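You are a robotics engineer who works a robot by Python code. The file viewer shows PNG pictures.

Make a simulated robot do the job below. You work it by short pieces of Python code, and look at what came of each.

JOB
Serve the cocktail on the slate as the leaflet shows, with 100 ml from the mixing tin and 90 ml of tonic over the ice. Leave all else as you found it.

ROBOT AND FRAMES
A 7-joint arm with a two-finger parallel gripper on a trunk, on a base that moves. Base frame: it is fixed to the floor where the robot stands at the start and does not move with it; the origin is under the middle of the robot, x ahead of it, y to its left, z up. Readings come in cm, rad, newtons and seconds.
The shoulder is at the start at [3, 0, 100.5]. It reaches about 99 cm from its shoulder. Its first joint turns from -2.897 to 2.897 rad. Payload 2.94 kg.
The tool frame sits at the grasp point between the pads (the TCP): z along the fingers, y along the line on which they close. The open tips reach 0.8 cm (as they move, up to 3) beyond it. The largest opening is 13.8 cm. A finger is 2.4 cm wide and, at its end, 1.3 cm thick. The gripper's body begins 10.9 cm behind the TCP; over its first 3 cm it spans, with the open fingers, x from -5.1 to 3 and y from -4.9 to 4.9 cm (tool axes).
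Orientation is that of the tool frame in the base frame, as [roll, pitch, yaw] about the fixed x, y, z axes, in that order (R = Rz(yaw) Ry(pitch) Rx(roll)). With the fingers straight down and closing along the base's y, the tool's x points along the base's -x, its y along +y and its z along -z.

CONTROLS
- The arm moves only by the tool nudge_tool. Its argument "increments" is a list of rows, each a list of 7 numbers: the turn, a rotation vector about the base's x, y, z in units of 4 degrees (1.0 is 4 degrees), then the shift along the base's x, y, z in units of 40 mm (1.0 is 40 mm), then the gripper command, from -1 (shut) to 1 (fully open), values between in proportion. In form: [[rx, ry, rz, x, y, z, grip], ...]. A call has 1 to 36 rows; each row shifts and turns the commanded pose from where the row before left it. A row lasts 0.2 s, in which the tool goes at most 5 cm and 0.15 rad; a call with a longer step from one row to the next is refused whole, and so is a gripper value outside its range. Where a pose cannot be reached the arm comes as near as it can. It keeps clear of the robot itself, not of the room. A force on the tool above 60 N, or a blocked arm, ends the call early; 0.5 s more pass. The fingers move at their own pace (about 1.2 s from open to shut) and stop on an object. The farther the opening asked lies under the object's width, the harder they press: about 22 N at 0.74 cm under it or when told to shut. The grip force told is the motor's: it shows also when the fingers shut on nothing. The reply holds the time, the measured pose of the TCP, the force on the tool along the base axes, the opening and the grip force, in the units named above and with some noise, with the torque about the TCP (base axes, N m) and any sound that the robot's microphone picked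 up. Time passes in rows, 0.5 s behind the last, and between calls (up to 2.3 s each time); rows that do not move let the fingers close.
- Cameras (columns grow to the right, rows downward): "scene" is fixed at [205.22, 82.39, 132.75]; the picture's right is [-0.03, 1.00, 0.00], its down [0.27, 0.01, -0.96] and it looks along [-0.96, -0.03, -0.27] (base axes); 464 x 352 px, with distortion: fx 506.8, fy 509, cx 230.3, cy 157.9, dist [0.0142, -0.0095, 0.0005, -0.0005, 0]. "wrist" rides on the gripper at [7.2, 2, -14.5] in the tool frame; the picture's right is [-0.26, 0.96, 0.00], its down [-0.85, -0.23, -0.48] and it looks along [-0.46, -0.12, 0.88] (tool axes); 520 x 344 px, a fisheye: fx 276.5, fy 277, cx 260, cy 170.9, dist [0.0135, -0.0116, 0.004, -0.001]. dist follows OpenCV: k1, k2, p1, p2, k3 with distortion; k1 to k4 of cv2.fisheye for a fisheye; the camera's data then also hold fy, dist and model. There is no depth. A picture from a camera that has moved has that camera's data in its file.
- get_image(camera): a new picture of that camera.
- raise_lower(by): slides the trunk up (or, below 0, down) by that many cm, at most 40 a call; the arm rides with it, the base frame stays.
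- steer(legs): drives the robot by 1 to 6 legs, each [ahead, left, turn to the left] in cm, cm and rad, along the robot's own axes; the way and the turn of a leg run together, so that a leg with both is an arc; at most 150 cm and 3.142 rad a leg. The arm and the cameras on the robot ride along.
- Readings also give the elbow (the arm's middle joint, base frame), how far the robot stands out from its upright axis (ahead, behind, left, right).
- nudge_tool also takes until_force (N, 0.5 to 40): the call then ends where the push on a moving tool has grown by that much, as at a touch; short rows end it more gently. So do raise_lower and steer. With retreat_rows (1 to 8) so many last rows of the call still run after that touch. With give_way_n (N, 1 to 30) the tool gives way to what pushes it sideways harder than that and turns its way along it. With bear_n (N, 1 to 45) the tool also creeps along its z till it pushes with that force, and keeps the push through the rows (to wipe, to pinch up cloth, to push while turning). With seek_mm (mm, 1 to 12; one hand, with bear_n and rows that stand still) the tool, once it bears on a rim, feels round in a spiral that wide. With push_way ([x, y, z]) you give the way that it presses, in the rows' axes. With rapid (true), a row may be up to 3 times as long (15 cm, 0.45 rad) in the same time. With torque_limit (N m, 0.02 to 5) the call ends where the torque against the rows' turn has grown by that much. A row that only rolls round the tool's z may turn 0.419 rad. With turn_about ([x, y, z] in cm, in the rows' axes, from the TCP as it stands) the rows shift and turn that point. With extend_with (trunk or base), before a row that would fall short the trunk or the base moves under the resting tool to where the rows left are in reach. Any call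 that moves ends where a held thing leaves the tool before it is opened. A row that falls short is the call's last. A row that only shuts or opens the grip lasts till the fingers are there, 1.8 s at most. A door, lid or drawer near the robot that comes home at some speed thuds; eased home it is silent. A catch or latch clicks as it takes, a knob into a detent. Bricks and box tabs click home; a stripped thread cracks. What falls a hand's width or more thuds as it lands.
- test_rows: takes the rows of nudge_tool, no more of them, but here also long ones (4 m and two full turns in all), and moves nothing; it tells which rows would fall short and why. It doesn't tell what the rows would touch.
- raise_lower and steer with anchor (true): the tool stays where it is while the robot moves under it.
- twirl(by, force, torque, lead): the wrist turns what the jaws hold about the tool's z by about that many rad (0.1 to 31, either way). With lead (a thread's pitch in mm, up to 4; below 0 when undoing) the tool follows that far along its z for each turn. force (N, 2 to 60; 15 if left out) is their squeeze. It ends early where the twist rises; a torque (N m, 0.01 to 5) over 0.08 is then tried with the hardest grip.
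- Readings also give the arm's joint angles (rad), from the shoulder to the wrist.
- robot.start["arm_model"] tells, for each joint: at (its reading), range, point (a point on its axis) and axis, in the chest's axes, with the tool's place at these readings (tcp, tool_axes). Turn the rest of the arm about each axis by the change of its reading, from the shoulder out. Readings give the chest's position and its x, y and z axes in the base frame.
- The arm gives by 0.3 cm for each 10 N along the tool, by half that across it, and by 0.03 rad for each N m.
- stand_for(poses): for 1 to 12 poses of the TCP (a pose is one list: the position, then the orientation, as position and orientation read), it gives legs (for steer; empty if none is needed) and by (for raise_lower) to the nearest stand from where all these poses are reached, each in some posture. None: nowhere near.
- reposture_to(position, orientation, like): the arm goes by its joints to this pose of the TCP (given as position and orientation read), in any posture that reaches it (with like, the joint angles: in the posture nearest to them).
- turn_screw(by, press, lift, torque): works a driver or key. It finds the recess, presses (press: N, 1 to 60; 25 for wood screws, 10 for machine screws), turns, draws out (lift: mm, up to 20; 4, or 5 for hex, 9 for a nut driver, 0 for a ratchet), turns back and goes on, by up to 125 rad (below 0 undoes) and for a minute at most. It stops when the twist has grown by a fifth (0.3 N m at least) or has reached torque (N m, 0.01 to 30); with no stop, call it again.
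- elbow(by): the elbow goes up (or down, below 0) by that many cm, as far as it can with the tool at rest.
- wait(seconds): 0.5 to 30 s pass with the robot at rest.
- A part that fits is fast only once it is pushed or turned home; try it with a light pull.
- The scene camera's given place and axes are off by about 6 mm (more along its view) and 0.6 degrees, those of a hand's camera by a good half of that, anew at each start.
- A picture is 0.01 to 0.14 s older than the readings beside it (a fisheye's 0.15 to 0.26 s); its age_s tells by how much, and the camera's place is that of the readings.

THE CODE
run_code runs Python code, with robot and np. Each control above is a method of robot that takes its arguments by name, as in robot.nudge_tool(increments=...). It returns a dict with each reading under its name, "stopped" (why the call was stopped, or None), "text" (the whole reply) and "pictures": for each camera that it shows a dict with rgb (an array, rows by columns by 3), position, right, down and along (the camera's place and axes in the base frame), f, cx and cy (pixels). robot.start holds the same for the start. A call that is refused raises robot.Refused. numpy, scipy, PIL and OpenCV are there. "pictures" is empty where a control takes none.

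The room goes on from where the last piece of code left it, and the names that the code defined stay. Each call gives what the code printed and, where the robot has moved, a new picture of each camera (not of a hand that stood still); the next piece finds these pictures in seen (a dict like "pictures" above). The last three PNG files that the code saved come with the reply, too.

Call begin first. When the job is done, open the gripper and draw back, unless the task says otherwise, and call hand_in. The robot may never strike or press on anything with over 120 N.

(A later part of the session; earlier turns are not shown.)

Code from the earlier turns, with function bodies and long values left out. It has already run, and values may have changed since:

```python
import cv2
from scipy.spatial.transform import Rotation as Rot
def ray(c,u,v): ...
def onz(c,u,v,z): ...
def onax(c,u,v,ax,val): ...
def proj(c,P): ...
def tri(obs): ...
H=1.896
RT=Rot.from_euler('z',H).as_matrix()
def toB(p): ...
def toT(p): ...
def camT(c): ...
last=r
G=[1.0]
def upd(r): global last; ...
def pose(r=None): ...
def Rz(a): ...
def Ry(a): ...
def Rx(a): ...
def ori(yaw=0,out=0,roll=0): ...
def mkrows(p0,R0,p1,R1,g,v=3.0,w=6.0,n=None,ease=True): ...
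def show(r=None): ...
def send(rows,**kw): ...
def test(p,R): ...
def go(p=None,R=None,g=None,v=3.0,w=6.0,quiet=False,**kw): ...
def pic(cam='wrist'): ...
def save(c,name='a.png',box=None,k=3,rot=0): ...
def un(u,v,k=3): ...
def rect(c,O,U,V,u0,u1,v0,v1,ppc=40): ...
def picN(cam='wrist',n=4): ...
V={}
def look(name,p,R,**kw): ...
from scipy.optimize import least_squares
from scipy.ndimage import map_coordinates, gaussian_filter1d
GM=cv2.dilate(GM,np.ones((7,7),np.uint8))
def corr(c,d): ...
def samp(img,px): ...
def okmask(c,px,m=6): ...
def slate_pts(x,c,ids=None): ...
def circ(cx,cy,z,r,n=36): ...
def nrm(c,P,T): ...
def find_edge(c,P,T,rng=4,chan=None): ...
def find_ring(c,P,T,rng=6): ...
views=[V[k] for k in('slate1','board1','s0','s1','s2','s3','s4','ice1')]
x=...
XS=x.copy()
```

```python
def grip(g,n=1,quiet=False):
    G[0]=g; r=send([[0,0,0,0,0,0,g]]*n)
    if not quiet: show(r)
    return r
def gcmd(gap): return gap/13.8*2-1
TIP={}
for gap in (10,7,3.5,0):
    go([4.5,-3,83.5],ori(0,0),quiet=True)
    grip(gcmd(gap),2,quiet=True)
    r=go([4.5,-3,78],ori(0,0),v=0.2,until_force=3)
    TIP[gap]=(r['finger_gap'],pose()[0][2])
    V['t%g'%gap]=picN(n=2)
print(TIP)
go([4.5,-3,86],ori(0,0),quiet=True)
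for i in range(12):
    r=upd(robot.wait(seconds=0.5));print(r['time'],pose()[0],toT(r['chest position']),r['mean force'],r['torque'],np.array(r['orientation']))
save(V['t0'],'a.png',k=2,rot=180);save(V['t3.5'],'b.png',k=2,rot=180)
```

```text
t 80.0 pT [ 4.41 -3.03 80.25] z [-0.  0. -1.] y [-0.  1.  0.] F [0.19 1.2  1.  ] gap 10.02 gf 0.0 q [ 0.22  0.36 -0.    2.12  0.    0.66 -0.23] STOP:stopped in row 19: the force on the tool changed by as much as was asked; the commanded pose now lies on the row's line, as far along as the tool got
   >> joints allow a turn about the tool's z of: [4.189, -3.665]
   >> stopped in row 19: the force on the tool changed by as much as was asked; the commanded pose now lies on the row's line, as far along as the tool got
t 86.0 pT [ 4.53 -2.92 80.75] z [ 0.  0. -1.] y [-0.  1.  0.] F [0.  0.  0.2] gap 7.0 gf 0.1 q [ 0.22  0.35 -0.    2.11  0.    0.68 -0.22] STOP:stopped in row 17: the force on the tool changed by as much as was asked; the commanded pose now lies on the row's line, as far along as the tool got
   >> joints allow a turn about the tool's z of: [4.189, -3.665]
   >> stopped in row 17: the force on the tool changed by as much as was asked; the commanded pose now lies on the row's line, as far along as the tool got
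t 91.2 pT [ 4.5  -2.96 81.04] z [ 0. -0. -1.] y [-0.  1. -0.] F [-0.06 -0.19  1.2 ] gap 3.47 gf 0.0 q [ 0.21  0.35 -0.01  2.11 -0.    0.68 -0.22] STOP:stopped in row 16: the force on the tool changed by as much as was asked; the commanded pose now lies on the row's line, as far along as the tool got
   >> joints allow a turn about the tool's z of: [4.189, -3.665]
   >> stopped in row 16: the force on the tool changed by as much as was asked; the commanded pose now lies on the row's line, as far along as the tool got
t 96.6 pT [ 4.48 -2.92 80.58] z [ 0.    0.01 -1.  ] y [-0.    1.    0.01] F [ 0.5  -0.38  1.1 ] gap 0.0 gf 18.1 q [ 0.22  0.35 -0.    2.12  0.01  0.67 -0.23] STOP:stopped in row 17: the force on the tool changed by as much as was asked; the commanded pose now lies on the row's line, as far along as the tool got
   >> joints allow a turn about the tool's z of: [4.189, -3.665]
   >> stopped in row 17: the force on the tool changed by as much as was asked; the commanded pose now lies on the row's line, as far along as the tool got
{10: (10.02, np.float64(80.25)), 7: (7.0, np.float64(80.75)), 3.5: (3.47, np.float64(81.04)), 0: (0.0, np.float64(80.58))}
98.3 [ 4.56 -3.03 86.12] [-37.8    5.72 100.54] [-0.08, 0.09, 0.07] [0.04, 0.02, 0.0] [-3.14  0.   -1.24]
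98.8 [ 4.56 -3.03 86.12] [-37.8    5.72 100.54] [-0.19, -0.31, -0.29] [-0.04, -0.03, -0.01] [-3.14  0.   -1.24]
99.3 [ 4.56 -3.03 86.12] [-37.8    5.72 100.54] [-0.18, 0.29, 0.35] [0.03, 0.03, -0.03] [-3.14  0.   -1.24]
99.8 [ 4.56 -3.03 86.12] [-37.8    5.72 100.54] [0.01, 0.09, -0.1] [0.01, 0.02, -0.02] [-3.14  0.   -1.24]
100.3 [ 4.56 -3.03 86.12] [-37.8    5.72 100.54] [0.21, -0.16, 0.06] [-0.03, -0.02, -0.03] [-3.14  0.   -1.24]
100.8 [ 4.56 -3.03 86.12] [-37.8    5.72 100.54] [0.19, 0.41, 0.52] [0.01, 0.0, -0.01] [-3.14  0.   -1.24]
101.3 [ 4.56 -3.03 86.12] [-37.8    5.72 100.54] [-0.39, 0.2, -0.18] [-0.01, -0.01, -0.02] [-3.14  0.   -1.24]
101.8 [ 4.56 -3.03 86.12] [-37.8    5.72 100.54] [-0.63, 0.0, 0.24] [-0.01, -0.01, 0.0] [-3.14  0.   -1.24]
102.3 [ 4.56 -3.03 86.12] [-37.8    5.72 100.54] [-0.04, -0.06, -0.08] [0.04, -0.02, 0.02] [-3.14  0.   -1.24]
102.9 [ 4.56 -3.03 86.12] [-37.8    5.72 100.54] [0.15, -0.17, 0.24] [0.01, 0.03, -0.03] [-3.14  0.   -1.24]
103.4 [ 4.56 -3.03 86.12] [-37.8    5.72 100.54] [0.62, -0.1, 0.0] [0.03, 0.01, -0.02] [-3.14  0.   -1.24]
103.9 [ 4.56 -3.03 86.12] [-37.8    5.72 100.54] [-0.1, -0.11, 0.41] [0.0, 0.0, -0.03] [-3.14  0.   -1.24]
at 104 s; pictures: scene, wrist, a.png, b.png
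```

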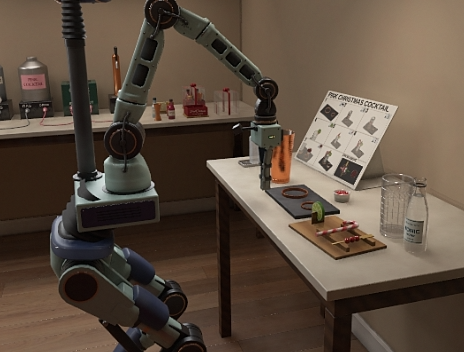

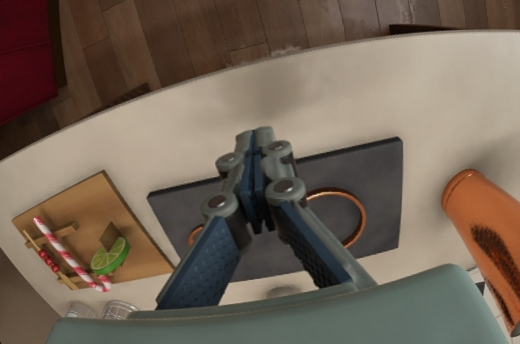

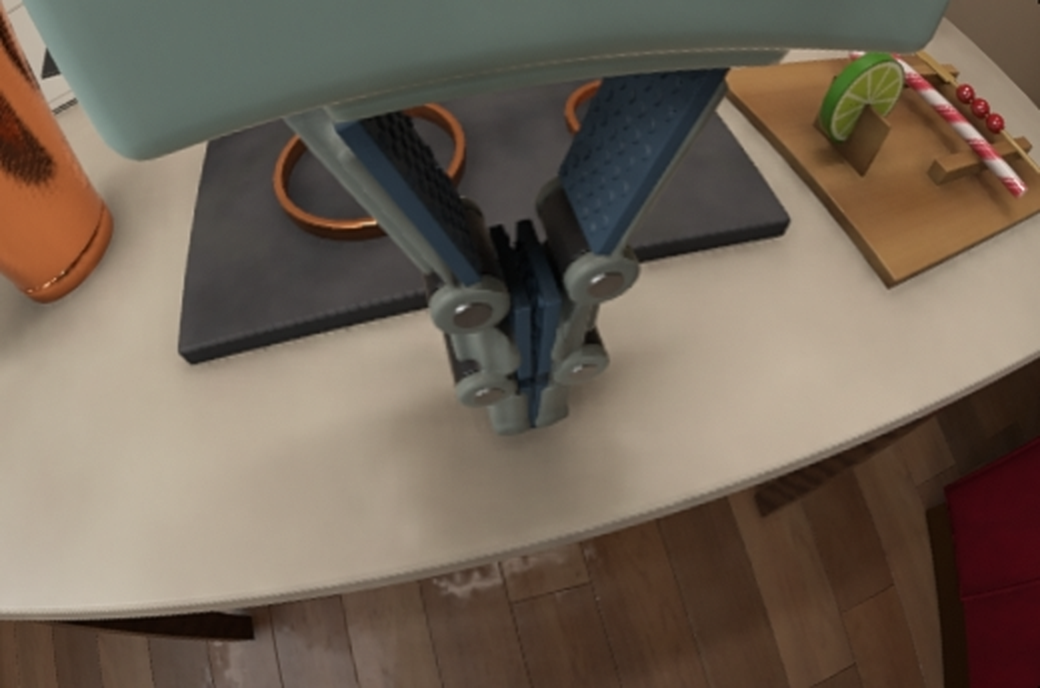

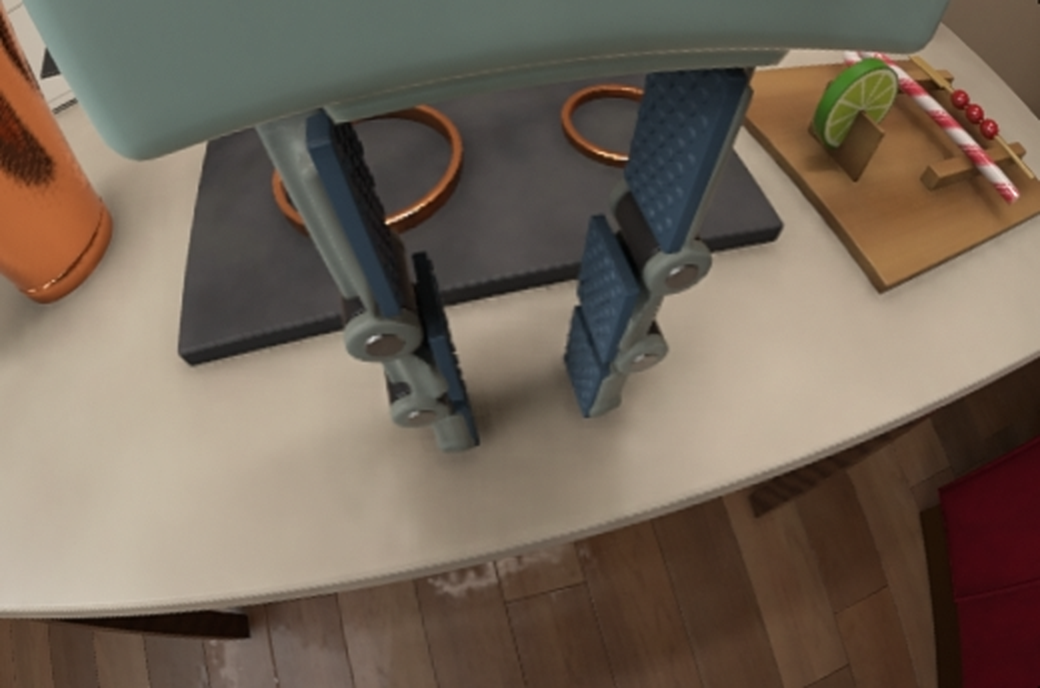

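```python
views=[V[k] for k in('slate1','board1','s0','s1','s2','s3','s4','ice1')]
nv=len(views)
x=np.concatenate([XS,np.zeros(6*nv)])
for it,rng in enumerate((3,3)):
    D=[]
    for i,c0 in enumerate(views):
        c=corr(corr(c0,x[14:20]),x[20+6*i:26+6*i])
        q,n,ok,w=find_edge(c,*slate_pts(x,c),rng=rng); ok&=w>15
        r1=find_ring(c,*circ(x[7],x[8],x[13],x[9]),rng=rng+3);r2=find_ring(c,*circ(x[10],x[11],x[13],x[12]),rng=rng+3)
        D.append(((q,n,ok),r1[:3],r2[:3]))
    def res(x,split=False):
        out=[]
        for i,(c0,d) in enumerate(zip(views,D)):
            c=corr(corr(c0,x[14:20]),x[20+6*i:26+6*i]);o=[]
            for P,(q,n,ok) in zip((slate_pts(x,c)[0],circ(x[7],x[8],x[13],x[9])[0],circ(x[10],x[11],x[13],x[12])[0]),d):
                o.append((((proj(c,P)-q)*n).sum(1))[ok])
            out.append(np.concatenate(o))
        if split:return out
        pv=x[20:].reshape(-1,6)/[.07,.07,.07,.15,.15,.15]
        return np.concatenate([np.concatenate(out)/0.6,x[14:17]/0.3,x[17:20]/0.35,pv.ravel(),[(x[5]-x[6]-78)/0.04]])
    x=least_squares(res,x,loss='soft_l1',f_scale=1.5).x
    print(x[:20],[round(float(np.median(np.abs(o))),2) for o in res(x,True)])
print(x[20:].reshape(-1,6))
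XS=x[:20].copy();DW=x[14:20].copy()
# camera in tool frame
p,R=pose(robot.start);c=camT(robot.start['pictures']['wrist'])
CT=dict(c);CT['position']=R.T@(c['position']-p)
for k in('right','down','along'):CT[k]=R.T@c[k]
print(CT['position'],CT['along'])
P=[[a*1.2,b*6.9,0.8] for a in(1,-1) for b in(1,-1)]
print(proj(CT,P));print(proj(corr(CT,DW),P))
print([un(457,691),un(1114,526),un(449,588),un(1066,438)])
for i in range(4):
    r=upd(robot.wait(seconds=30));print(r['mean force'])
```

```text
[ 15.83  -3.38  -0.89  25.08  14.03  78.92   0.9   15.9    0.68   3.93  15.69 -10.89   2.61  79.6    0.17   0.01   0.2   -0.33   0.13   0.06] [0.12, 0.09, 0.09, 0.09, 0.13, 0.1, 0.15, 0.29]
[ 15.83  -3.38  -0.88  25.08  14.03  78.92   0.9   15.9    0.68   3.93  15.69 -10.89   2.61  79.61   0.16   0.     0.18  -0.34   0.14   0.05] [0.12, 0.11, 0.08, 0.09, 0.13, 0.08, 0.15, 0.29]
[[ 0.02 -0.    0.08 -0.02 -0.02  0.12]
 [-0.02  0.02  0.03 -0.1  -0.13 -0.  ]
 [ 0.03  0.02 -0.02 -0.07  0.06 -0.05]
 [-0.02  0.   -0.01 -0.01 -0.08 -0.  ]
 [ 0.01  0.   -0.07  0.01 -0.05  0.21]
 [ 0.03  0.    0.02  0.02  0.05  0.  ]
 [-0.05 -0.04 -0.02  0.1  -0.01 -0.13]
 [ 0.01  0.    0.    0.02  0.27 -0.09]]
[  7.21   2.17 -14.48] [-0.46 -0.13  0.88]
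[[363.05 116.04]
 [151.84 169.54]
 [366.98 151.31]
 [166.41 198.94]]
[[360.89 113.62]
 [147.83 168.02]
 [364.98 149.35]
 [162.69 197.61]]
[(367.0, 113.0), (148.0, 168.0), (369.66666666666663, 147.33333333333334), (164.0, 197.33333333333334)]
[0.0, -0.02, -0.01]
[-0.03, -0.02, 0.02]
[0.05, -0.04, 0.01]
[0.01, 0.02, -0.03]
at 224 s; pictures: scene, wrist
```

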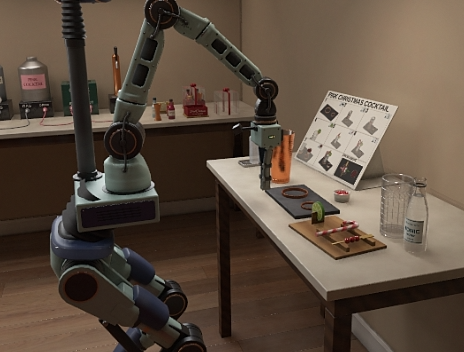

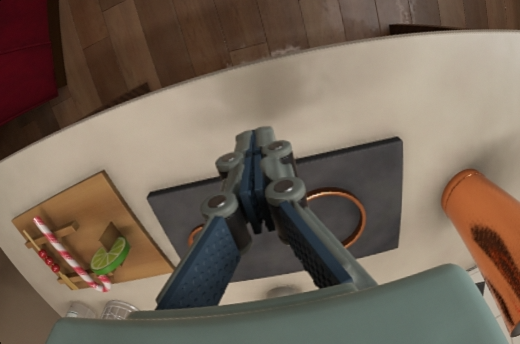

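```python
_pic=pic
def pic(cam='wrist'):
    c=camT(robot.get_image(camera=cam)['pictures'][cam])
    return corr(c,DW if cam=='wrist' else DS)
DS=np.zeros(6)
for k in V: V[k]=corr(V[k],DW)
def show(r=None):
    r=r or last; p,R=pose(r)
    print('t',r['time'],'pT',p,'z',R[:,2],'y',R[:,1],'F',RT.T@np.array(r['ft_force']),'gap',r['finger_gap'],'gf',r['gripper_force'],'q',np.array(r['joint angles']))
    known=('time','position','orientation','ft_force','torque','finger_gap','gripper_force','joint angles','elbow','trunk travel','robot x','stands out','chest','joints allow')
    for l in r['text'].split('\n'):
        if not l.startswith(known): print('   >>',l)
def base(): 
    b=last['robot x, y, heading'];return toT([b[0],b[1],0])[:2],b[2]-H
def stand(X,Y,h=0.):
    b,a=base();d=Rot.from_euler('z',-a).as_matrix()[:2,:2]@(np.array([X,Y])-b)
    legs=[[float(d[0]),float(d[1]),0]]
    if abs(h-a)>0.02: legs.append([0,0,float(h-a)])
    upd(robot.steer(legs=legs));show();print('base',base())
go([6,-3,102],ori(0,0),g=1.0)
stand(-35,-15)
look('g1',[24,-33,102],ori(0,0));save(V['g1'],'a.png',rot=180)
look('g2',[26,-26,100],ori(-90,0));save(V['g2'],'b.png',rot=180)
look('g3',[17,-34,93],ori(0,30));save(V['g3'],'c.png',rot=180)
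```

```text
t 225.9 pT [  5.93  -3.07 101.77] z [-0. -0. -1.] y [ 0.01  1.   -0.  ] F [ 0.54 -0.29 -0.1 ] gap 13.78 gf 0.0 q [ 0.2   0.1  -0.01  1.76 -0.    1.28 -0.2 ]
t 228.3 pT [  8.61 -23.32 101.93] z [-0. -0. -1.] y [ 0.  1. -0.] F [-0.57  0.82  0.2 ] gap 13.78 gf 0.0 q [ 0.2   0.1  -0.01  1.76 -0.    1.28 -0.2 ]
base (array([-34.83, -14.9 ]), -0.0009999999999998899)
t 230.6 pT [ 24.13 -32.99 102.08] z [-0. -0. -1.] y [ 0.  1. -0.] F [-0.1  -0.28 -0.6 ] gap 13.78 gf 0.0 q [ 0.29  0.63 -0.04  0.99  0.02  1.52 -0.33]
t 234.8 pT [ 26.08 -25.95  99.9 ] z [-0. -0. -1.] y [ 1.    0.01 -0.  ] F [0. 0. 0.] gap 13.78 gf 0.1 q [ 0.02  0.64 -0.32  1.06  0.18  1.46  1.27]
t 239.4 pT [ 16.91 -34.05  93.1 ] z [ 0.5   0.   -0.87] y [0. 1. 0.] F [0.38 0.19 0.3 ] gap 13.78 gf 0.0 q [ 0.54  0.2   0.04  2.03  0.5   0.51 -0.89]
at 240 s; pictures: scene, wrist, a.png, b.png, c.png
```

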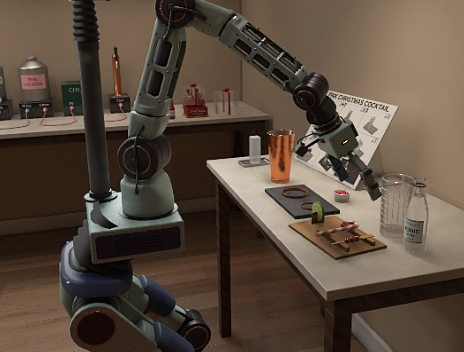

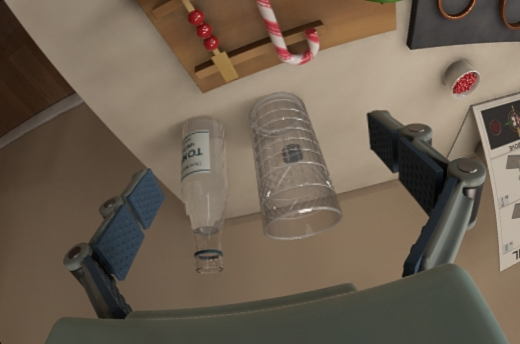

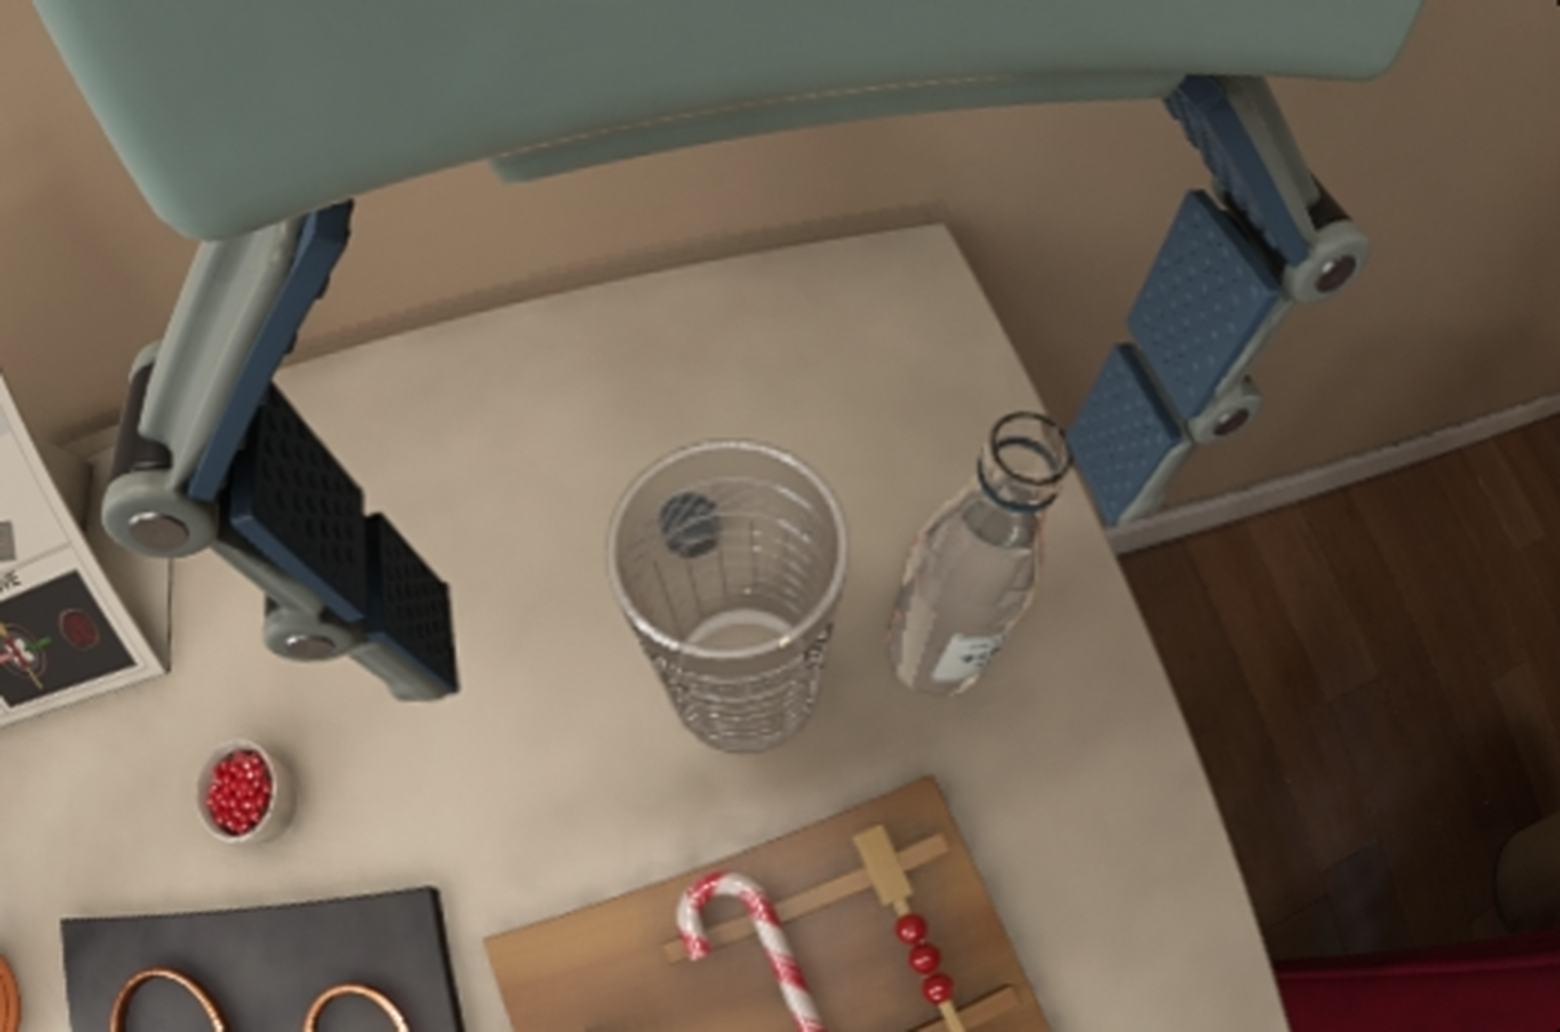

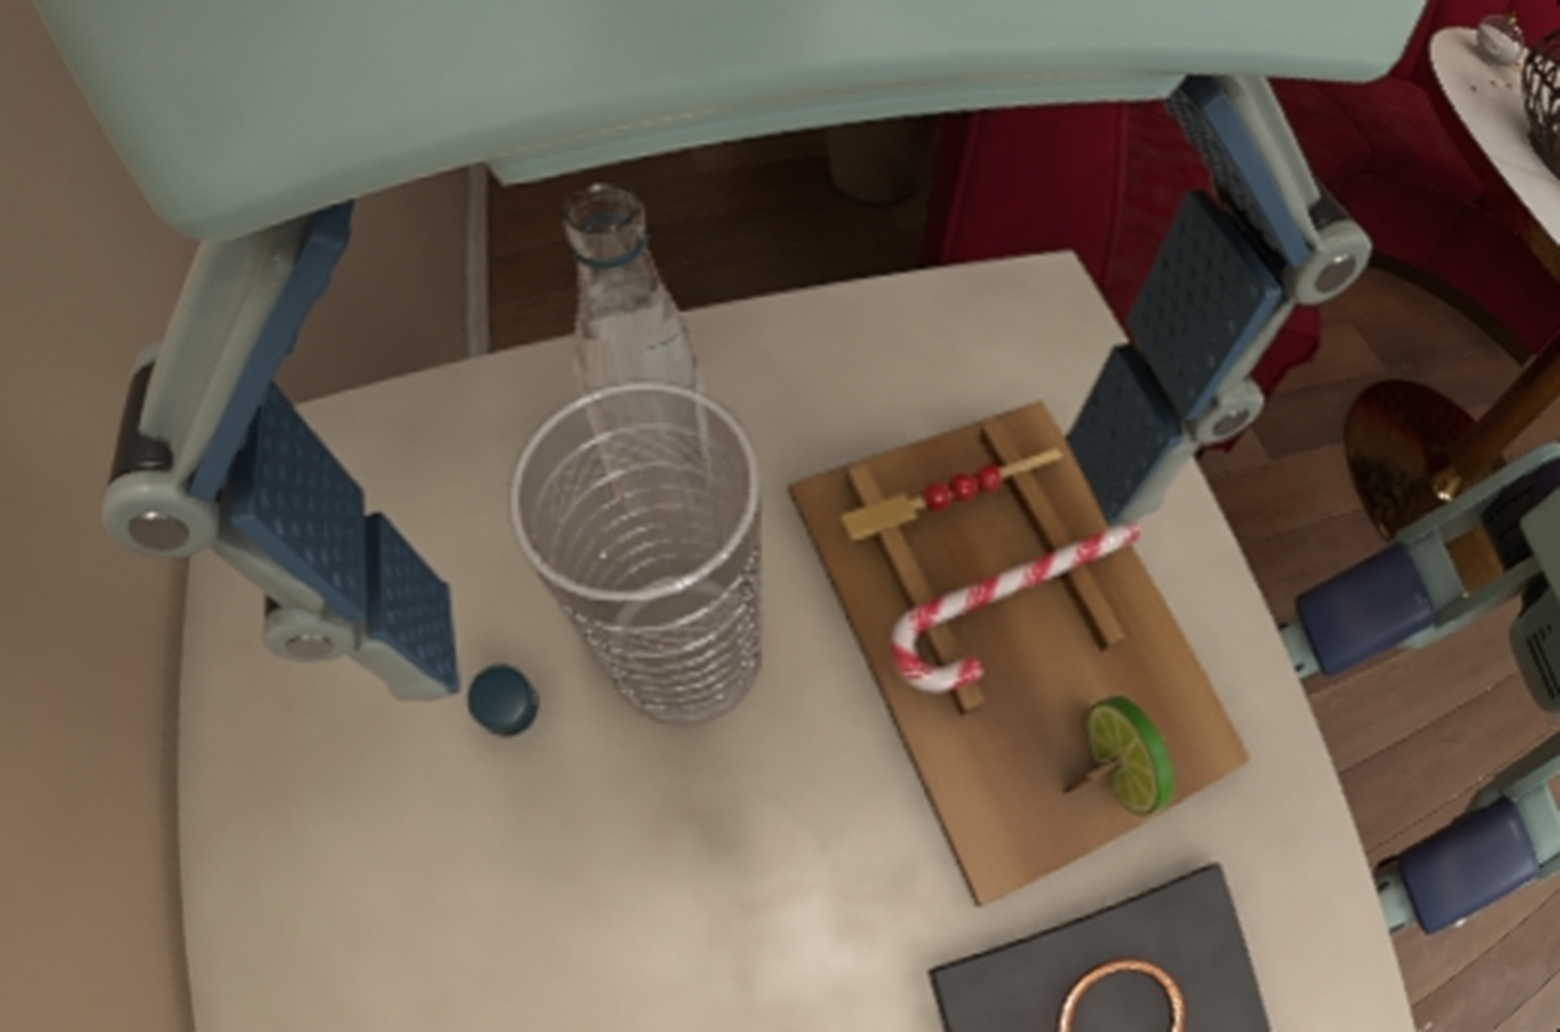

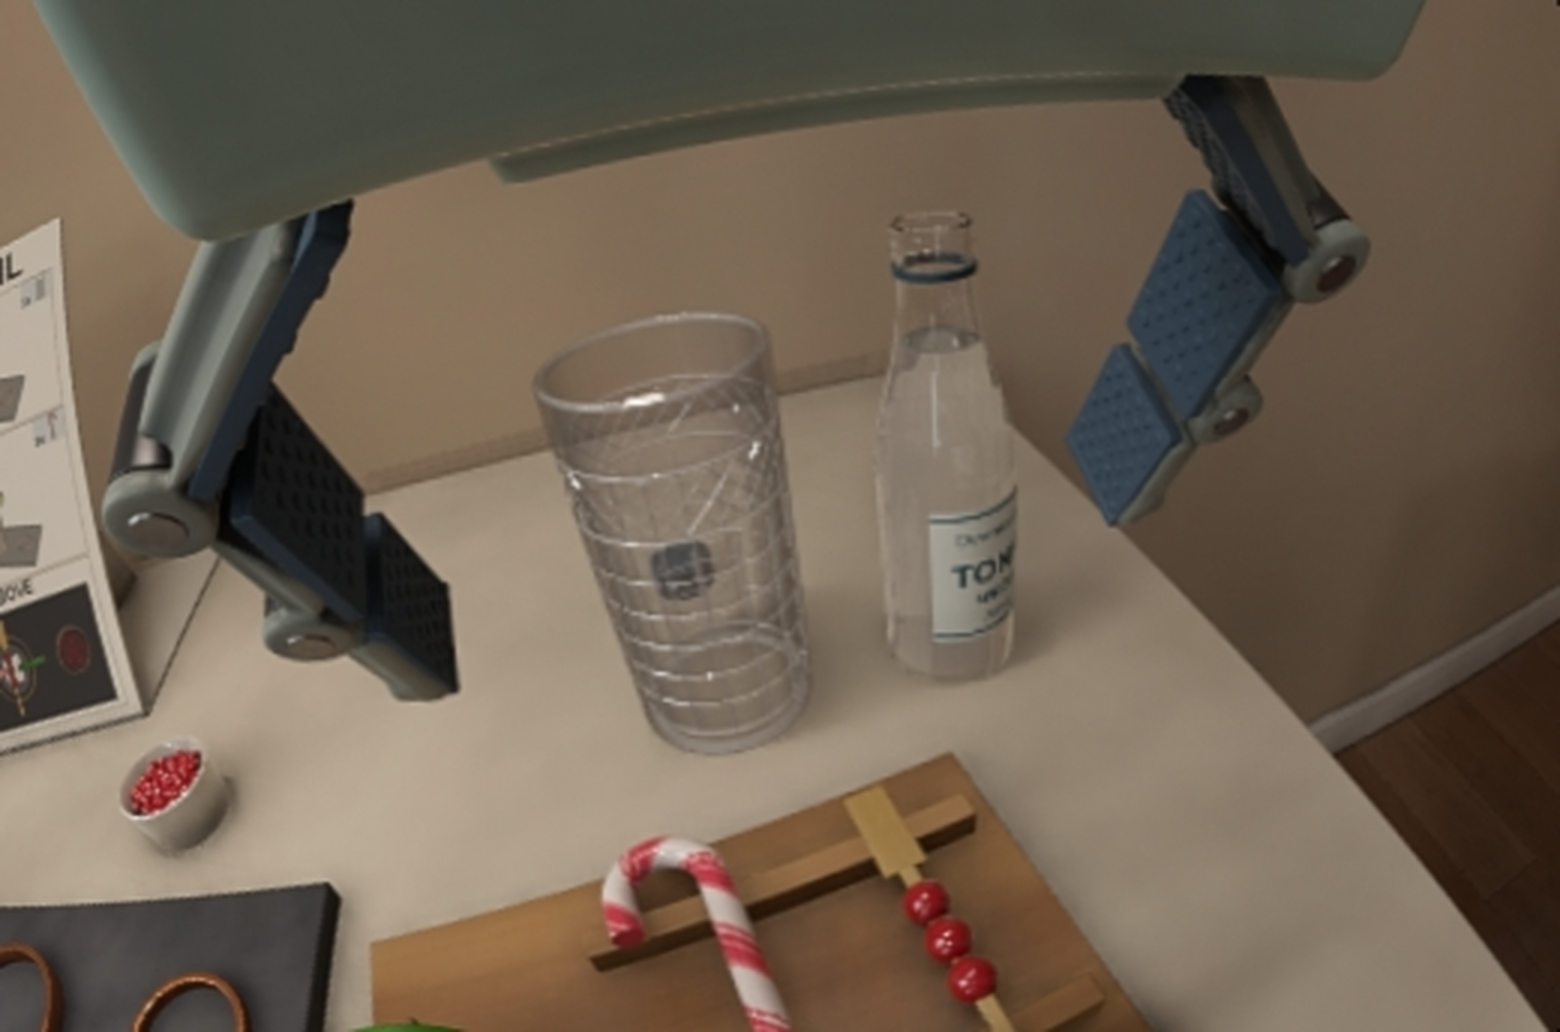

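```python
def fitcirc(obs,x0,z=None):
    def res(x):
        o=[]
        P=circ(x[0],x[1],x[2] if z is None else z,x[3],1440)[0]
        for c,pts in obs:
            q=proj(c,P);t=np.roll(q,-1,0)-np.roll(q,1,0);t/=np.linalg.norm(t,axis=1)[:,None]
            for p in pts:
                d=np.array(p)-q;i=np.argmin((d**2).sum(1));o.append(d[i,0]*t[i,1]-d[i,1]*t[i,0])
        return np.array(o)
    r=least_squares(res,x0,diff_step=1e-4);x=r.x
    if z is not None:x[2]=z
    print(x,'rms px',np.sqrt((r.fun**2).mean()).round(2));return x
U=lambda L,k=3:[un(u,v,k) for u,v in L]
grim=fitcirc([(V['g1'],U([(612,552),(728,443),(843,545),(730,655),(645,472),(808,470),(650,628),(812,622)])),(V['g2'],U([(516,500),(640,386),(756,485),(640,596),(552,420),(720,408),(552,570),(725,560)])),(V['g3'],U([(538,388),(690,316),(767,335),(620,412),(600,335),(715,380)]))],[28,-33,92,3.7])
gb=fitcirc([(V['g1'],U([(745,753),(690,733),(800,730)])),(V['g2'],U([(690,722),(635,706),(745,695)])),(V['g3'],U([(725,753),(665,740),(790,726)]))],[28,-33,78,3.4],z=78.1)
brim=fitcirc([(V['g1'],U([(993,440),(1030,414),(1069,452),(1035,482)])),(V['g2'],U([(566,215),(602,185),(642,205),(606,234)])),(V['g3'],U([(892,224),(930,212),(970,219),(932,231)]))],[27,-42,95,1.2])
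bb=fitcirc([(V['g1'],U([(940,695),(905,683),(975,685)])),(V['g3'],U([(955,684),(905,672),(1000,672)]))],[27,-42,78,2.5],z=78.2)
print('cap',tri([(V['g1'],*un(690,520)),(V['g2'],*un(500,695))]))
```

```text
[ 29.06 -32.59  92.89   3.76] rms px 0.99
[ 29.04 -32.58  78.1    3.5 ] rms px 0.76
[ 28.28 -42.08  95.78   1.28] rms px 0.87
[ 28.51 -42.33  78.2    2.93] rms px 0.31
cap (array([ 37.76, -32.  ,  79.25]), [0.15, 0.15])
at 240 s; pictures: none, as the robot has not moved
```

```python
CTc=corr(CT,DW)
for n,(u,v) in dict(tipA=(1114,526),tipB=(1066,438),rootA=(1168,420),rootB=(1118,345),midA0=(1183,415),midB0=(1128,325),midA1=(1268,285),midB1=(1192,192)).items():
    print(n,onax(CTc,*un(u,v),1,-7.0))
print('knuckle',[onax(CTc,*un(u,v),0,1.2) for u,v in((1232,418),(1262,402),(1337,268),(1368,250),(1150,505),(1130,522))])
print('knuckle L',[onax(CTc,*un(u,v),0,1.2) for u,v in((310,643),(263,635),(158,528),(103,515),(395,690),(457,691))])
print('gap3.5',[onax(CTc,*un(u,v,2),0,1.2) for u,v in((478,443),(440,440),(417,414),(390,408),(383,344),(346,335),(587,416),(620,400),(647,355),(667,345),(682,272),(711,258))])
go([20,-33,103],ori(0,10))
go([29.05,-32.58,101],ori(-90,0))
V['g4']=picN(n=2);save(V['g4'],'a.png',rot=180)
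```

```text
tipA [ 1.13 -7.    0.98]
tipB [-1.39 -7.    1.14]
rootA [ 0.78 -7.   -2.59]
rootB [-1.22 -7.   -2.43]
midA0 [ 1.   -7.   -3.06]
midB0 [-1.21 -7.   -3.05]
midA1 [ 1.07 -7.   -6.58]
midB1 [-1.15 -7.   -6.52]
knuckle [array([ 1.2 , -8.21, -2.86]), array([ 1.2 , -8.82, -3.21]), array([ 1.2 , -8.3 , -6.94]), array([ 1.2 , -8.85, -7.3 ]), array([ 1.2 , -7.59,  0.19]), array([ 1.2 , -7.33,  0.83])]
knuckle L [array([ 1.2 ,  8.65, -2.79]), array([ 1.2 ,  9.19, -3.44]), array([ 1.2 ,  8.79, -6.84]), array([ 1.2 ,  9.3 , -7.43]), array([ 1.2 ,  8.28, -0.06]), array([1.2 , 7.25, 0.68])]
gap3.5 [array([1.2 , 2.08, 2.68]), array([1.2 , 3.19, 1.57]), array([ 1.2 ,  3.51, -0.77]), array([ 1.2 ,  4.09, -1.54]), array([ 1.2 ,  3.57, -4.65]), array([ 1.2 ,  4.18, -5.3 ]), array([ 1.2 , -1.65,  2.81]), array([ 1.2 , -2.72,  2.14]), array([ 1.2 , -3.01, -0.86]), array([ 1.2 , -3.56, -1.18]), array([ 1.2 , -3.03, -4.77]), array([ 1.2 , -3.68, -5.08])]
t 241.5 pT [ 20.07 -32.84 102.89] z [ 0.17  0.   -0.99] y [0. 1. 0.] F [ 0.54  0.35 -0.3 ] gap 13.78 gf 0.1 q [ 0.34  0.35 -0.05  1.41  0.09  1.22 -0.4 ]
t 245.5 pT [ 29.03 -32.94 100.99] z [-0. -0. -1.] y [ 1. -0. -0.] F [ 0.38 -0.13 -0.5 ] gap 13.78 gf 0.1 q [ 0.18  0.84 -0.3   0.67  0.22  1.65  1.2 ]
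at 245 s; pictures: scene, wrist, a.png
```

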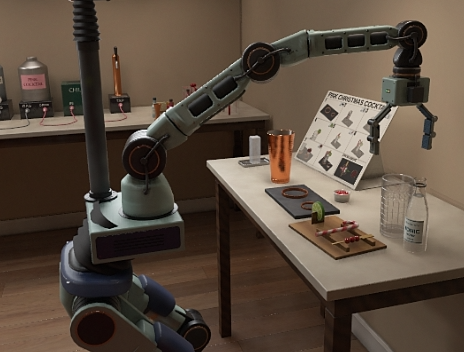

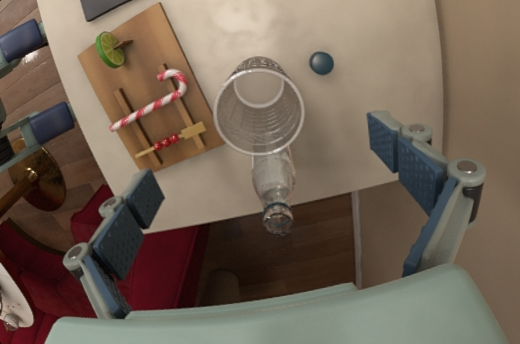

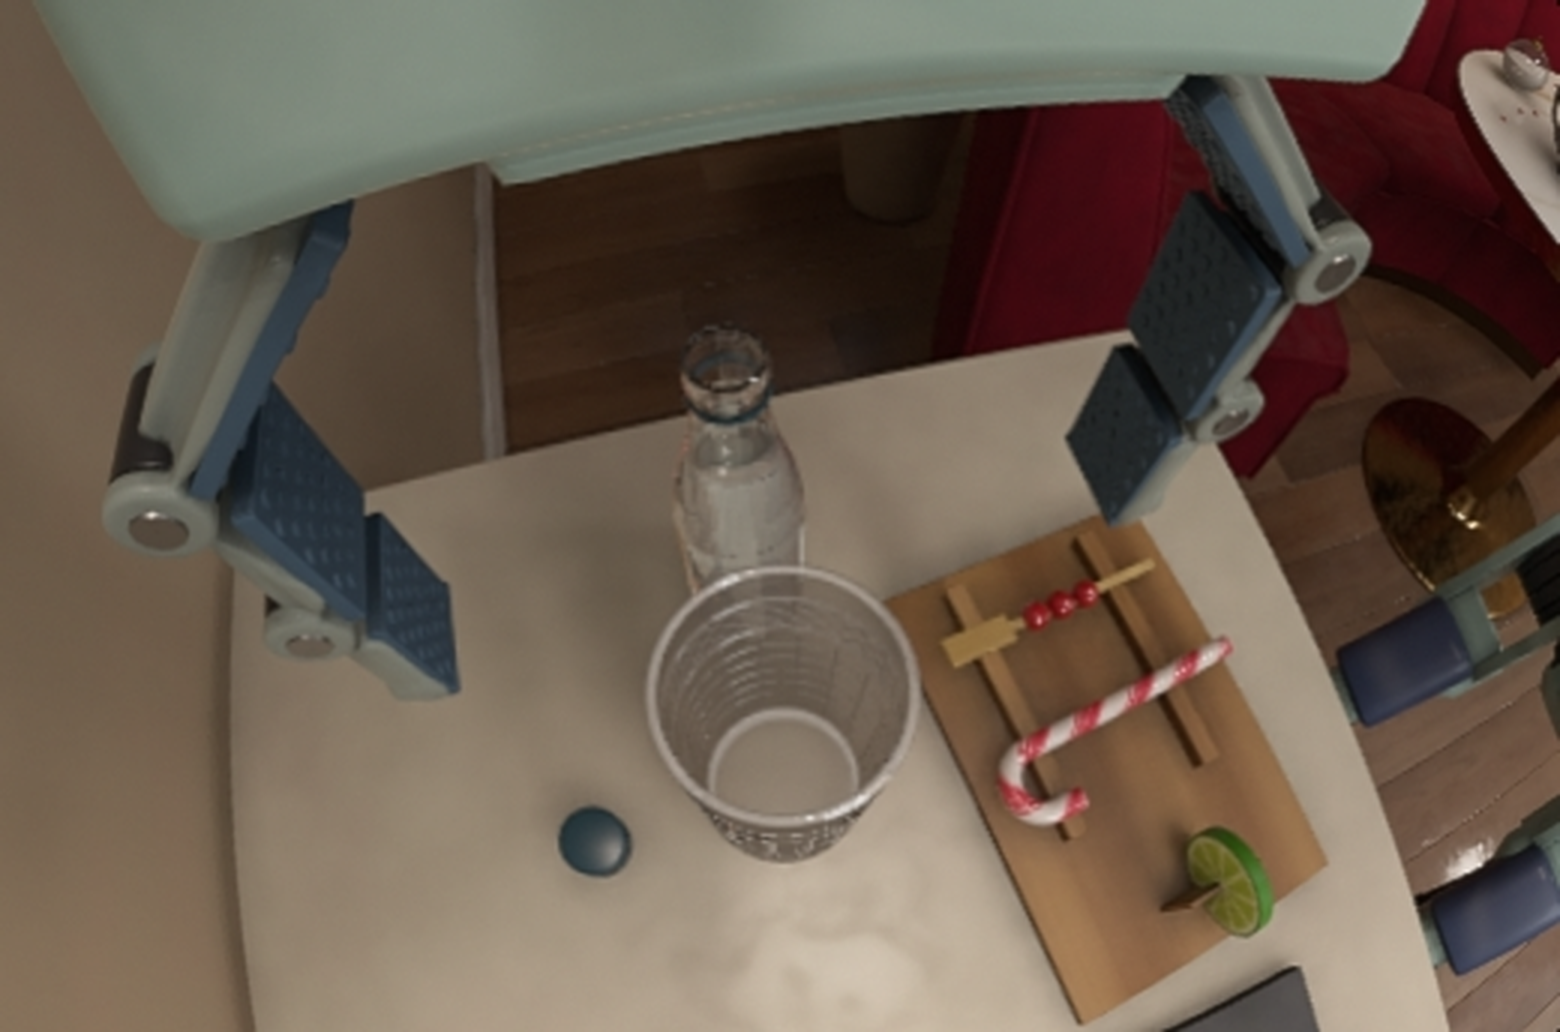

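```python
pairs=[(un(457,691),un(1114,526)),(un(449,588),un(1066,438)),(un(310,643),un(1232,418)),(un(158,528),un(1337,268)),(un(478,443,2),un(587,416,2)),(un(417,414,2),un(647,355,2)),(un(383,344,2),un(682,272,2))]
p0=np.array([[1.2,7,.9],[-1.2,7,.9],[1.3,8.4,-2.8],[1.3,8.5,-6.9],[1.2,1.8,2.8],[1.3,3.2,-.8],[1.3,3.3,-4.7]])
def uncorr(c,d):
    M2=np.stack([c['right'],c['down'],c['along']],1);M=M2@Rot.from_rotvec(np.radians(d[3:6])).as_matrix().T
    c2=dict(c);c2['right'],c2['down'],c2['along']=M.T;c2['position']=c['position']-M@d[:3];return c2
x1=np.concatenate([x,p0.ravel()]);nx=len(x)
def res2(x1):
    o=[res(x1[:nx])];c=corr(CT,x1[14:20]);P=x1[nx:].reshape(-1,3)
    for (a,b),p in zip(pairs,P):
        o.append((proj(c,[p,p*[1,-1,1]])-np.array([a,b])).ravel()/0.5)
    o.append([(P[0,0]+P[1,0])/0.03,(P[0,1]-P[1,1])/0.03,(P[0,2]-P[1,2])/0.03,(P[0,0]-1.2)/0.1,(P[0,2]-0.8)/0.1,(P[4,0]-P[0,0])/.03,(P[5,0]-P[2,0])/.03,(P[6,0]-P[3,0])/.03])
    return np.concatenate(o)
x1=least_squares(res2,x1,loss='soft_l1',f_scale=1.5).x
print(x1[:20]);print(x1[nx:].reshape(-1,3));print(x1[20:nx].reshape(-1,6));print(res2(x1)[-36:])
for k in V: V[k]=corr(uncorr(V[k],DW),x1[14:20])
DW=x1[14:20].copy();XS=x1[:20].copy();CTc=corr(CT,DW)
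grim=fitcirc([(V['g1'],U([(612,552),(728,443),(843,545),(730,655),(645,472),(808,470),(650,628),(812,622)])),(V['g2'],U([(516,500),(640,386),(756,485),(640,596),(552,420),(720,408),(552,570),(725,560)])),(V['g3'],U([(538,388),(690,316),(767,335),(620,412),(600,335),(715,380)])),(V['g4'],U([(651,695),(780,570),(916,690),(785,822)]))],[28,-33,92,3.7])
fitcirc([(V['g4'],U([(651,695),(780,570),(916,690),(785,822)]))],[29,-33,92,3.7],z=93)
p,R=pose();L=[]
for d in ([0,0,.5],[0,0,-.5],[.5,0,0],[-.5,0,0],[0,.5,0],[0,-.5,0])*2:
    send([[0,0,0,*(RT@d/4),1]]);p=p+d;q,R2=pose();print(q-p,np.degrees(Rot.from_matrix(R2@R.T).as_rotvec()))
```

```text
[ 15.82  -3.49  -0.91  25.08  14.03  78.93   0.9   15.89   0.58   3.93  15.68 -11.     2.61  79.61  -0.07   0.03   0.19  -0.34   0.28   0.17]
[[ 1.18  7.1   0.85]
 [-1.18  7.07  0.86]
 [ 1.14  8.55 -2.67]
 [ 1.13  8.7  -6.77]
 [ 1.17  1.87  2.92]
 [ 1.13  3.32 -0.59]
 [ 1.12  3.38 -4.51]]
[[ 0.03 -0.01  0.08 -0.01  0.    0.07]
 [ 0.02 -0.    0.08 -0.08 -0.15 -0.03]
 [ 0.06  0.01 -0.01 -0.07  0.08 -0.08]
 [ 0.03  0.03  0.01 -0.09  0.04  0.04]
 [ 0.13  0.01 -0.09 -0.01  0.1   0.2 ]
 [ 0.08 -0.04 -0.02  0.13  0.14  0.04]
 [-0.   -0.07 -0.03  0.11  0.01 -0.16]
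 [ 0.04  0.   -0.01 -0.03  0.22 -0.15]]
[-0.96 -0.76  0.54  1.    0.15  0.42 -1.48 -0.09  0.47  0.01  0.64 -0.02  0.74  0.42  0.8  -0.61 -0.67 -0.74 -0.31  0.68 -0.34  0.36 -0.62 -0.42
 -0.23  1.02 -0.84 -1.26 -0.1   0.95 -0.43 -0.22  0.5  -0.28 -0.31 -0.43]
[ 28.99 -32.64  92.87   3.76] rms px 1.1
[ 29.06 -32.33  93.     3.7 ] rms px 0.05
[0.01 0.11 0.12] [0.   0.   0.11]
[-0.08  0.1   0.13] [0.06 0.   0.11]
[-0.08  0.12  0.05] [0.06 0.06 0.11]
[-0.05  0.1   0.01] [0.06 0.   0.11]
[-0.04  0.13 -0.01] [0.   0.   0.11]
[-0.09  0.06 -0.16] [0.06 0.   0.11]
[ 0.06  0.11 -0.15] [0.   0.   0.11]
[ 0.09  0.11 -0.07] [0.06 0.   0.11]
[-0.07  0.06 -0.13] [0.06 0.06 0.11]
[ 0.06 -0.03 -0.04] [0.   0.   0.11]
[-0.08  0.03  0.06] [0.   0.   0.11]
[-0.04  0.13 -0.09] [0.06 0.   0.11]
at 253 s; pictures: scene, wrist
```

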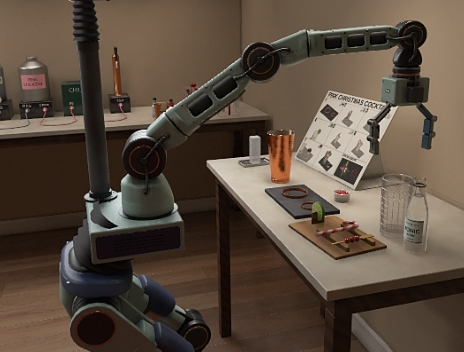

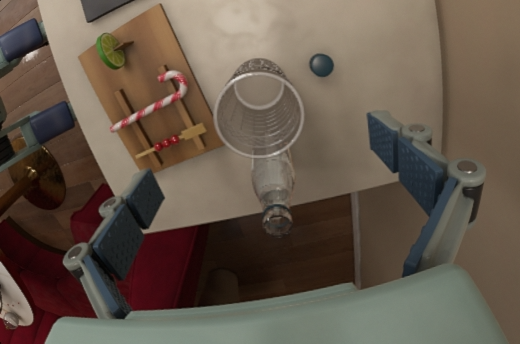

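```python
CMD=[p.copy(),R.copy()];CMD[0]+=[-0.03,0.09,-0.02]
def blend(a):
    q,R2=pose();CMD[0]=CMD[0]+a*(q-CMD[0]);rv=Rot.from_matrix(R2@CMD[1].T).as_rotvec()
    CMD[1]=Rot.from_rotvec(rv*min(1,a*1.5)).as_matrix()@CMD[1]
def sync(): blend(1.0)
def send(rows,**kw):
    rows=[[float(x) for x in q] for q in rows]
    for i in range(0,len(rows),36):
        r=upd(robot.nudge_tool(increments=rows[i:i+36],**kw))
        for q in rows[i:i+36]:
            CMD[0]=CMD[0]+RT.T@np.array(q[3:6])*4
            CMD[1]=Rot.from_rotvec(RT.T@np.radians(np.array(q[:3])*4)).as_matrix()@CMD[1]
        bad=bool(r['stopped']) or 'out of reach' in r['text']
        if bad or np.linalg.norm(pose()[0]-CMD[0])>0.6: sync()
        else: blend(0.25)
        if bad: break
    return r
def go(p=None,R=None,g=None,v=3.0,w=6.0,quiet=False,**kw):
    p0,R0=CMD
    if p is None:p=p0
    if R is None:R=R0
    if g is not None:G[0]=g
    r=send(mkrows(p0,R0,p,R,G[0],v,w),**kw)
    if not quiet or r['stopped'] or 'out of reach' in r['text']: show(r)
    if 'out of reach' in r['text'] or (r['stopped'] and 'until_force' not in kw): raise RuntimeError('move ended early')
    return r
def by(d,**kw): return go(CMD[0]+np.array(d,float),**kw)
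def stand(X,Y,h=0.):
    b,a=base();d=Rot.from_euler('z',-a).as_matrix()[:2,:2]@(np.array([X,Y])-b)
    legs=[[float(d[0]),float(d[1]),0]]
    if abs(h-a)>0.02: legs.append([0,0,float(h-a)])
    upd(robot.steer(legs=legs));sync();show();print('base',base())
def weigh(t=5,quiet=False):
    F=[]
    while t>0:
        r=upd(robot.wait(seconds=min(t,30)));F.append(RT.T@np.array(r['mean force']));t-=30
    F=np.array(F)
    if not quiet: print('meanF',np.round(F.mean(0),3).tolist(),F[:,2])
    return F.mean(0)
def snap(name=None,n=2):
    upd(robot.wait(seconds=0.5));c=picN(n=n)
    if name:V[name]=c
    return c
def closeto(g0,g1,step=0.25):
    n=max(1,int(abs(g0-g1)/step));G[0]=gcmd(g1)
    r=send([[0,0,0,0,0,0,gcmd(g)] for g in np.linspace(g0,g1,n+1)[1:]]+[[0,0,0,0,0,0,G[0]]]);show(r);return r
go([29.03,-32.58,97],ori(-90,0),g=gcmd(10.5))
go([29.03,-32.58,92.7],ori(-90,0),v=1.5)
save(snap('g5'),'a.png',k=2,rot=180)
closeto(8.6,6.9)
save(snap('g6'),'b.png',k=2,rot=180)
```

```text
t 253.8 pT [ 29.15 -32.52  97.01] z [-0.  0. -1.] y [ 1.  0. -0.] F [ 0.03 -0.22 -0.3 ] gap 10.46 gf 0.0 q [ 0.17  0.83 -0.3   0.82  0.22  1.52  1.19]
t 255.2 pT [ 28.98 -32.59  92.64] z [ 0.    0.01 -1.  ] y [1. 0. 0.] F [0.47 0.16 0.  ] gap 10.46 gf 0.1 q [ 0.15  0.83 -0.3   0.94  0.23  1.4   1.18]
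t 257.9 pT [ 28.98 -32.61  92.64] z [ 0. -0. -1.] y [1. 0. 0.] F [0.1  0.92 1.  ] gap 7.64 gf 21.3 q [ 0.15  0.82 -0.3   0.95  0.22  1.4   1.18]
   >> mean force: [0.12, 0.48, 0.0]
at 258 s; pictures: scene, wrist, a.png, b.png
```

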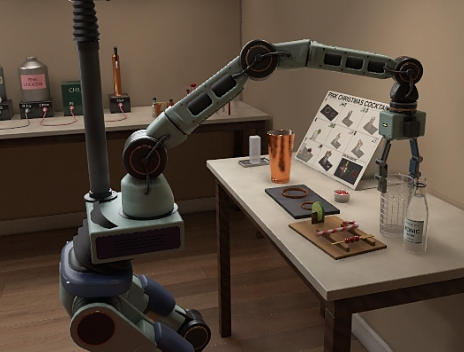

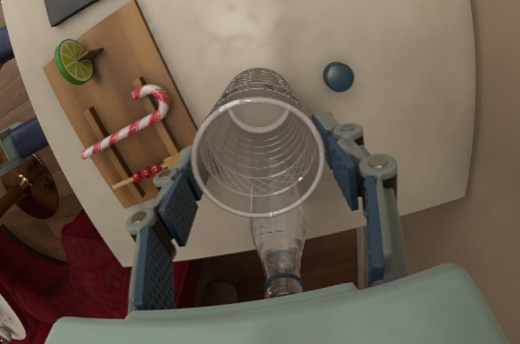

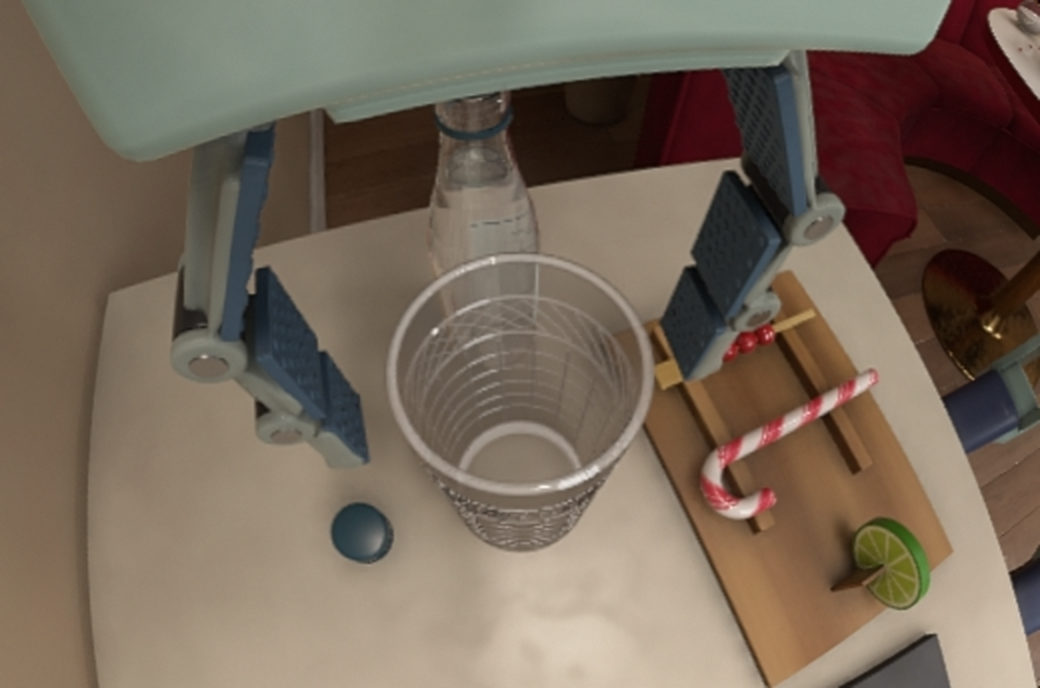

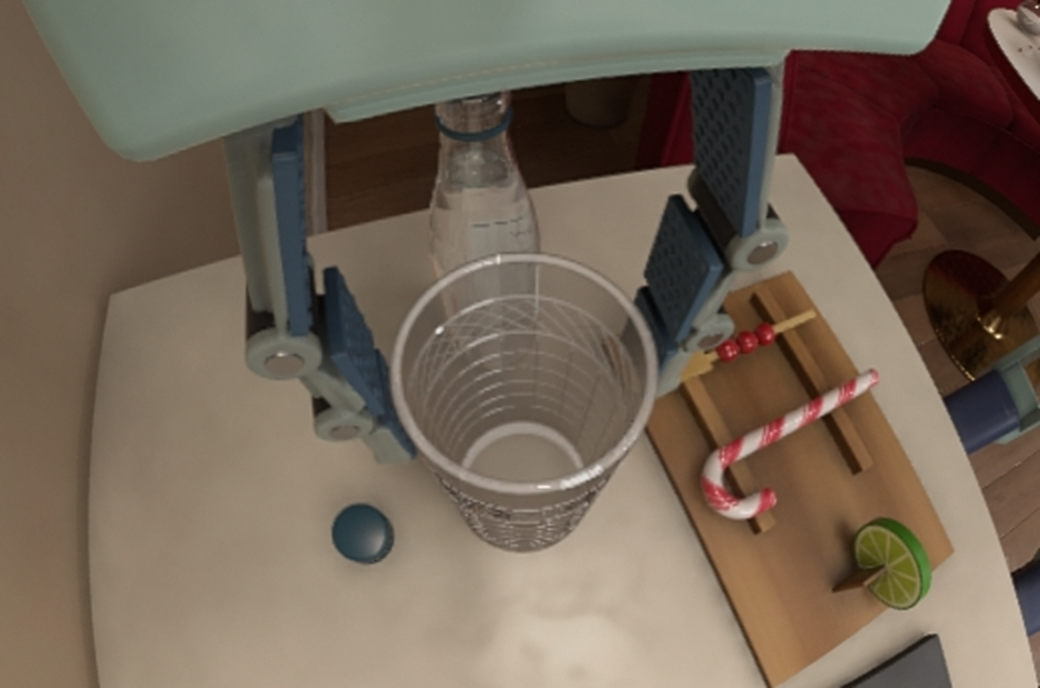

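```python
by([0,0,2],v=0.6)
Wg=weigh(10)
save(snap('g7'),'a.png',k=2,rot=180)
by([-0.5,1.5,8],v=1.5)
go([15.89,0.58,101],v=2)
go([15.89,0.58,96],v=1.5)
save(snap('g8'),'b.png',k=3,rot=180)
c=pic('scene');save(c,'c.png',box=(250,130,370,230),k=10)
```

```text
t 260.9 pT [ 28.97 -32.56  94.66] z [ 0. -0. -1.] y [1. 0. 0.] F [ 0.38 -0.13 -1.5 ] gap 7.76 gf 21.6 q [ 0.15  0.81 -0.3   0.91  0.22  1.44  1.18]
meanF [-0.009, 0.003, -1.28] [-1.28]
t 273.9 pT [ 28.42 -31.16 102.7 ] z [ 0.  0. -1.] y [1. 0. 0.] F [ 0.22  0.03 -4.5 ] gap 7.76 gf 21.7 q [ 0.16  0.8  -0.3   0.7   0.21  1.66  1.22]
t 278.4 pT [ 15.86   0.39 101.05] z [ 0. -0. -1.] y [1. 0. 0.] F [ 0.07  0.82 -3.9 ] gap 7.76 gf 21.3 q [-0.47  0.34 -0.22  1.48  0.07  1.33  1.82]
t 279.9 pT [15.85  0.53 95.98] z [ 0. -0. -1.] y [1. 0. 0.] F [-0.13 -0.06 -3.7 ] gap 7.76 gf 21.8 q [-0.47  0.38 -0.22  1.58  0.08  1.2   1.81]
at 280 s; pictures: scene, wrist, a.png, b.png, c.png
```

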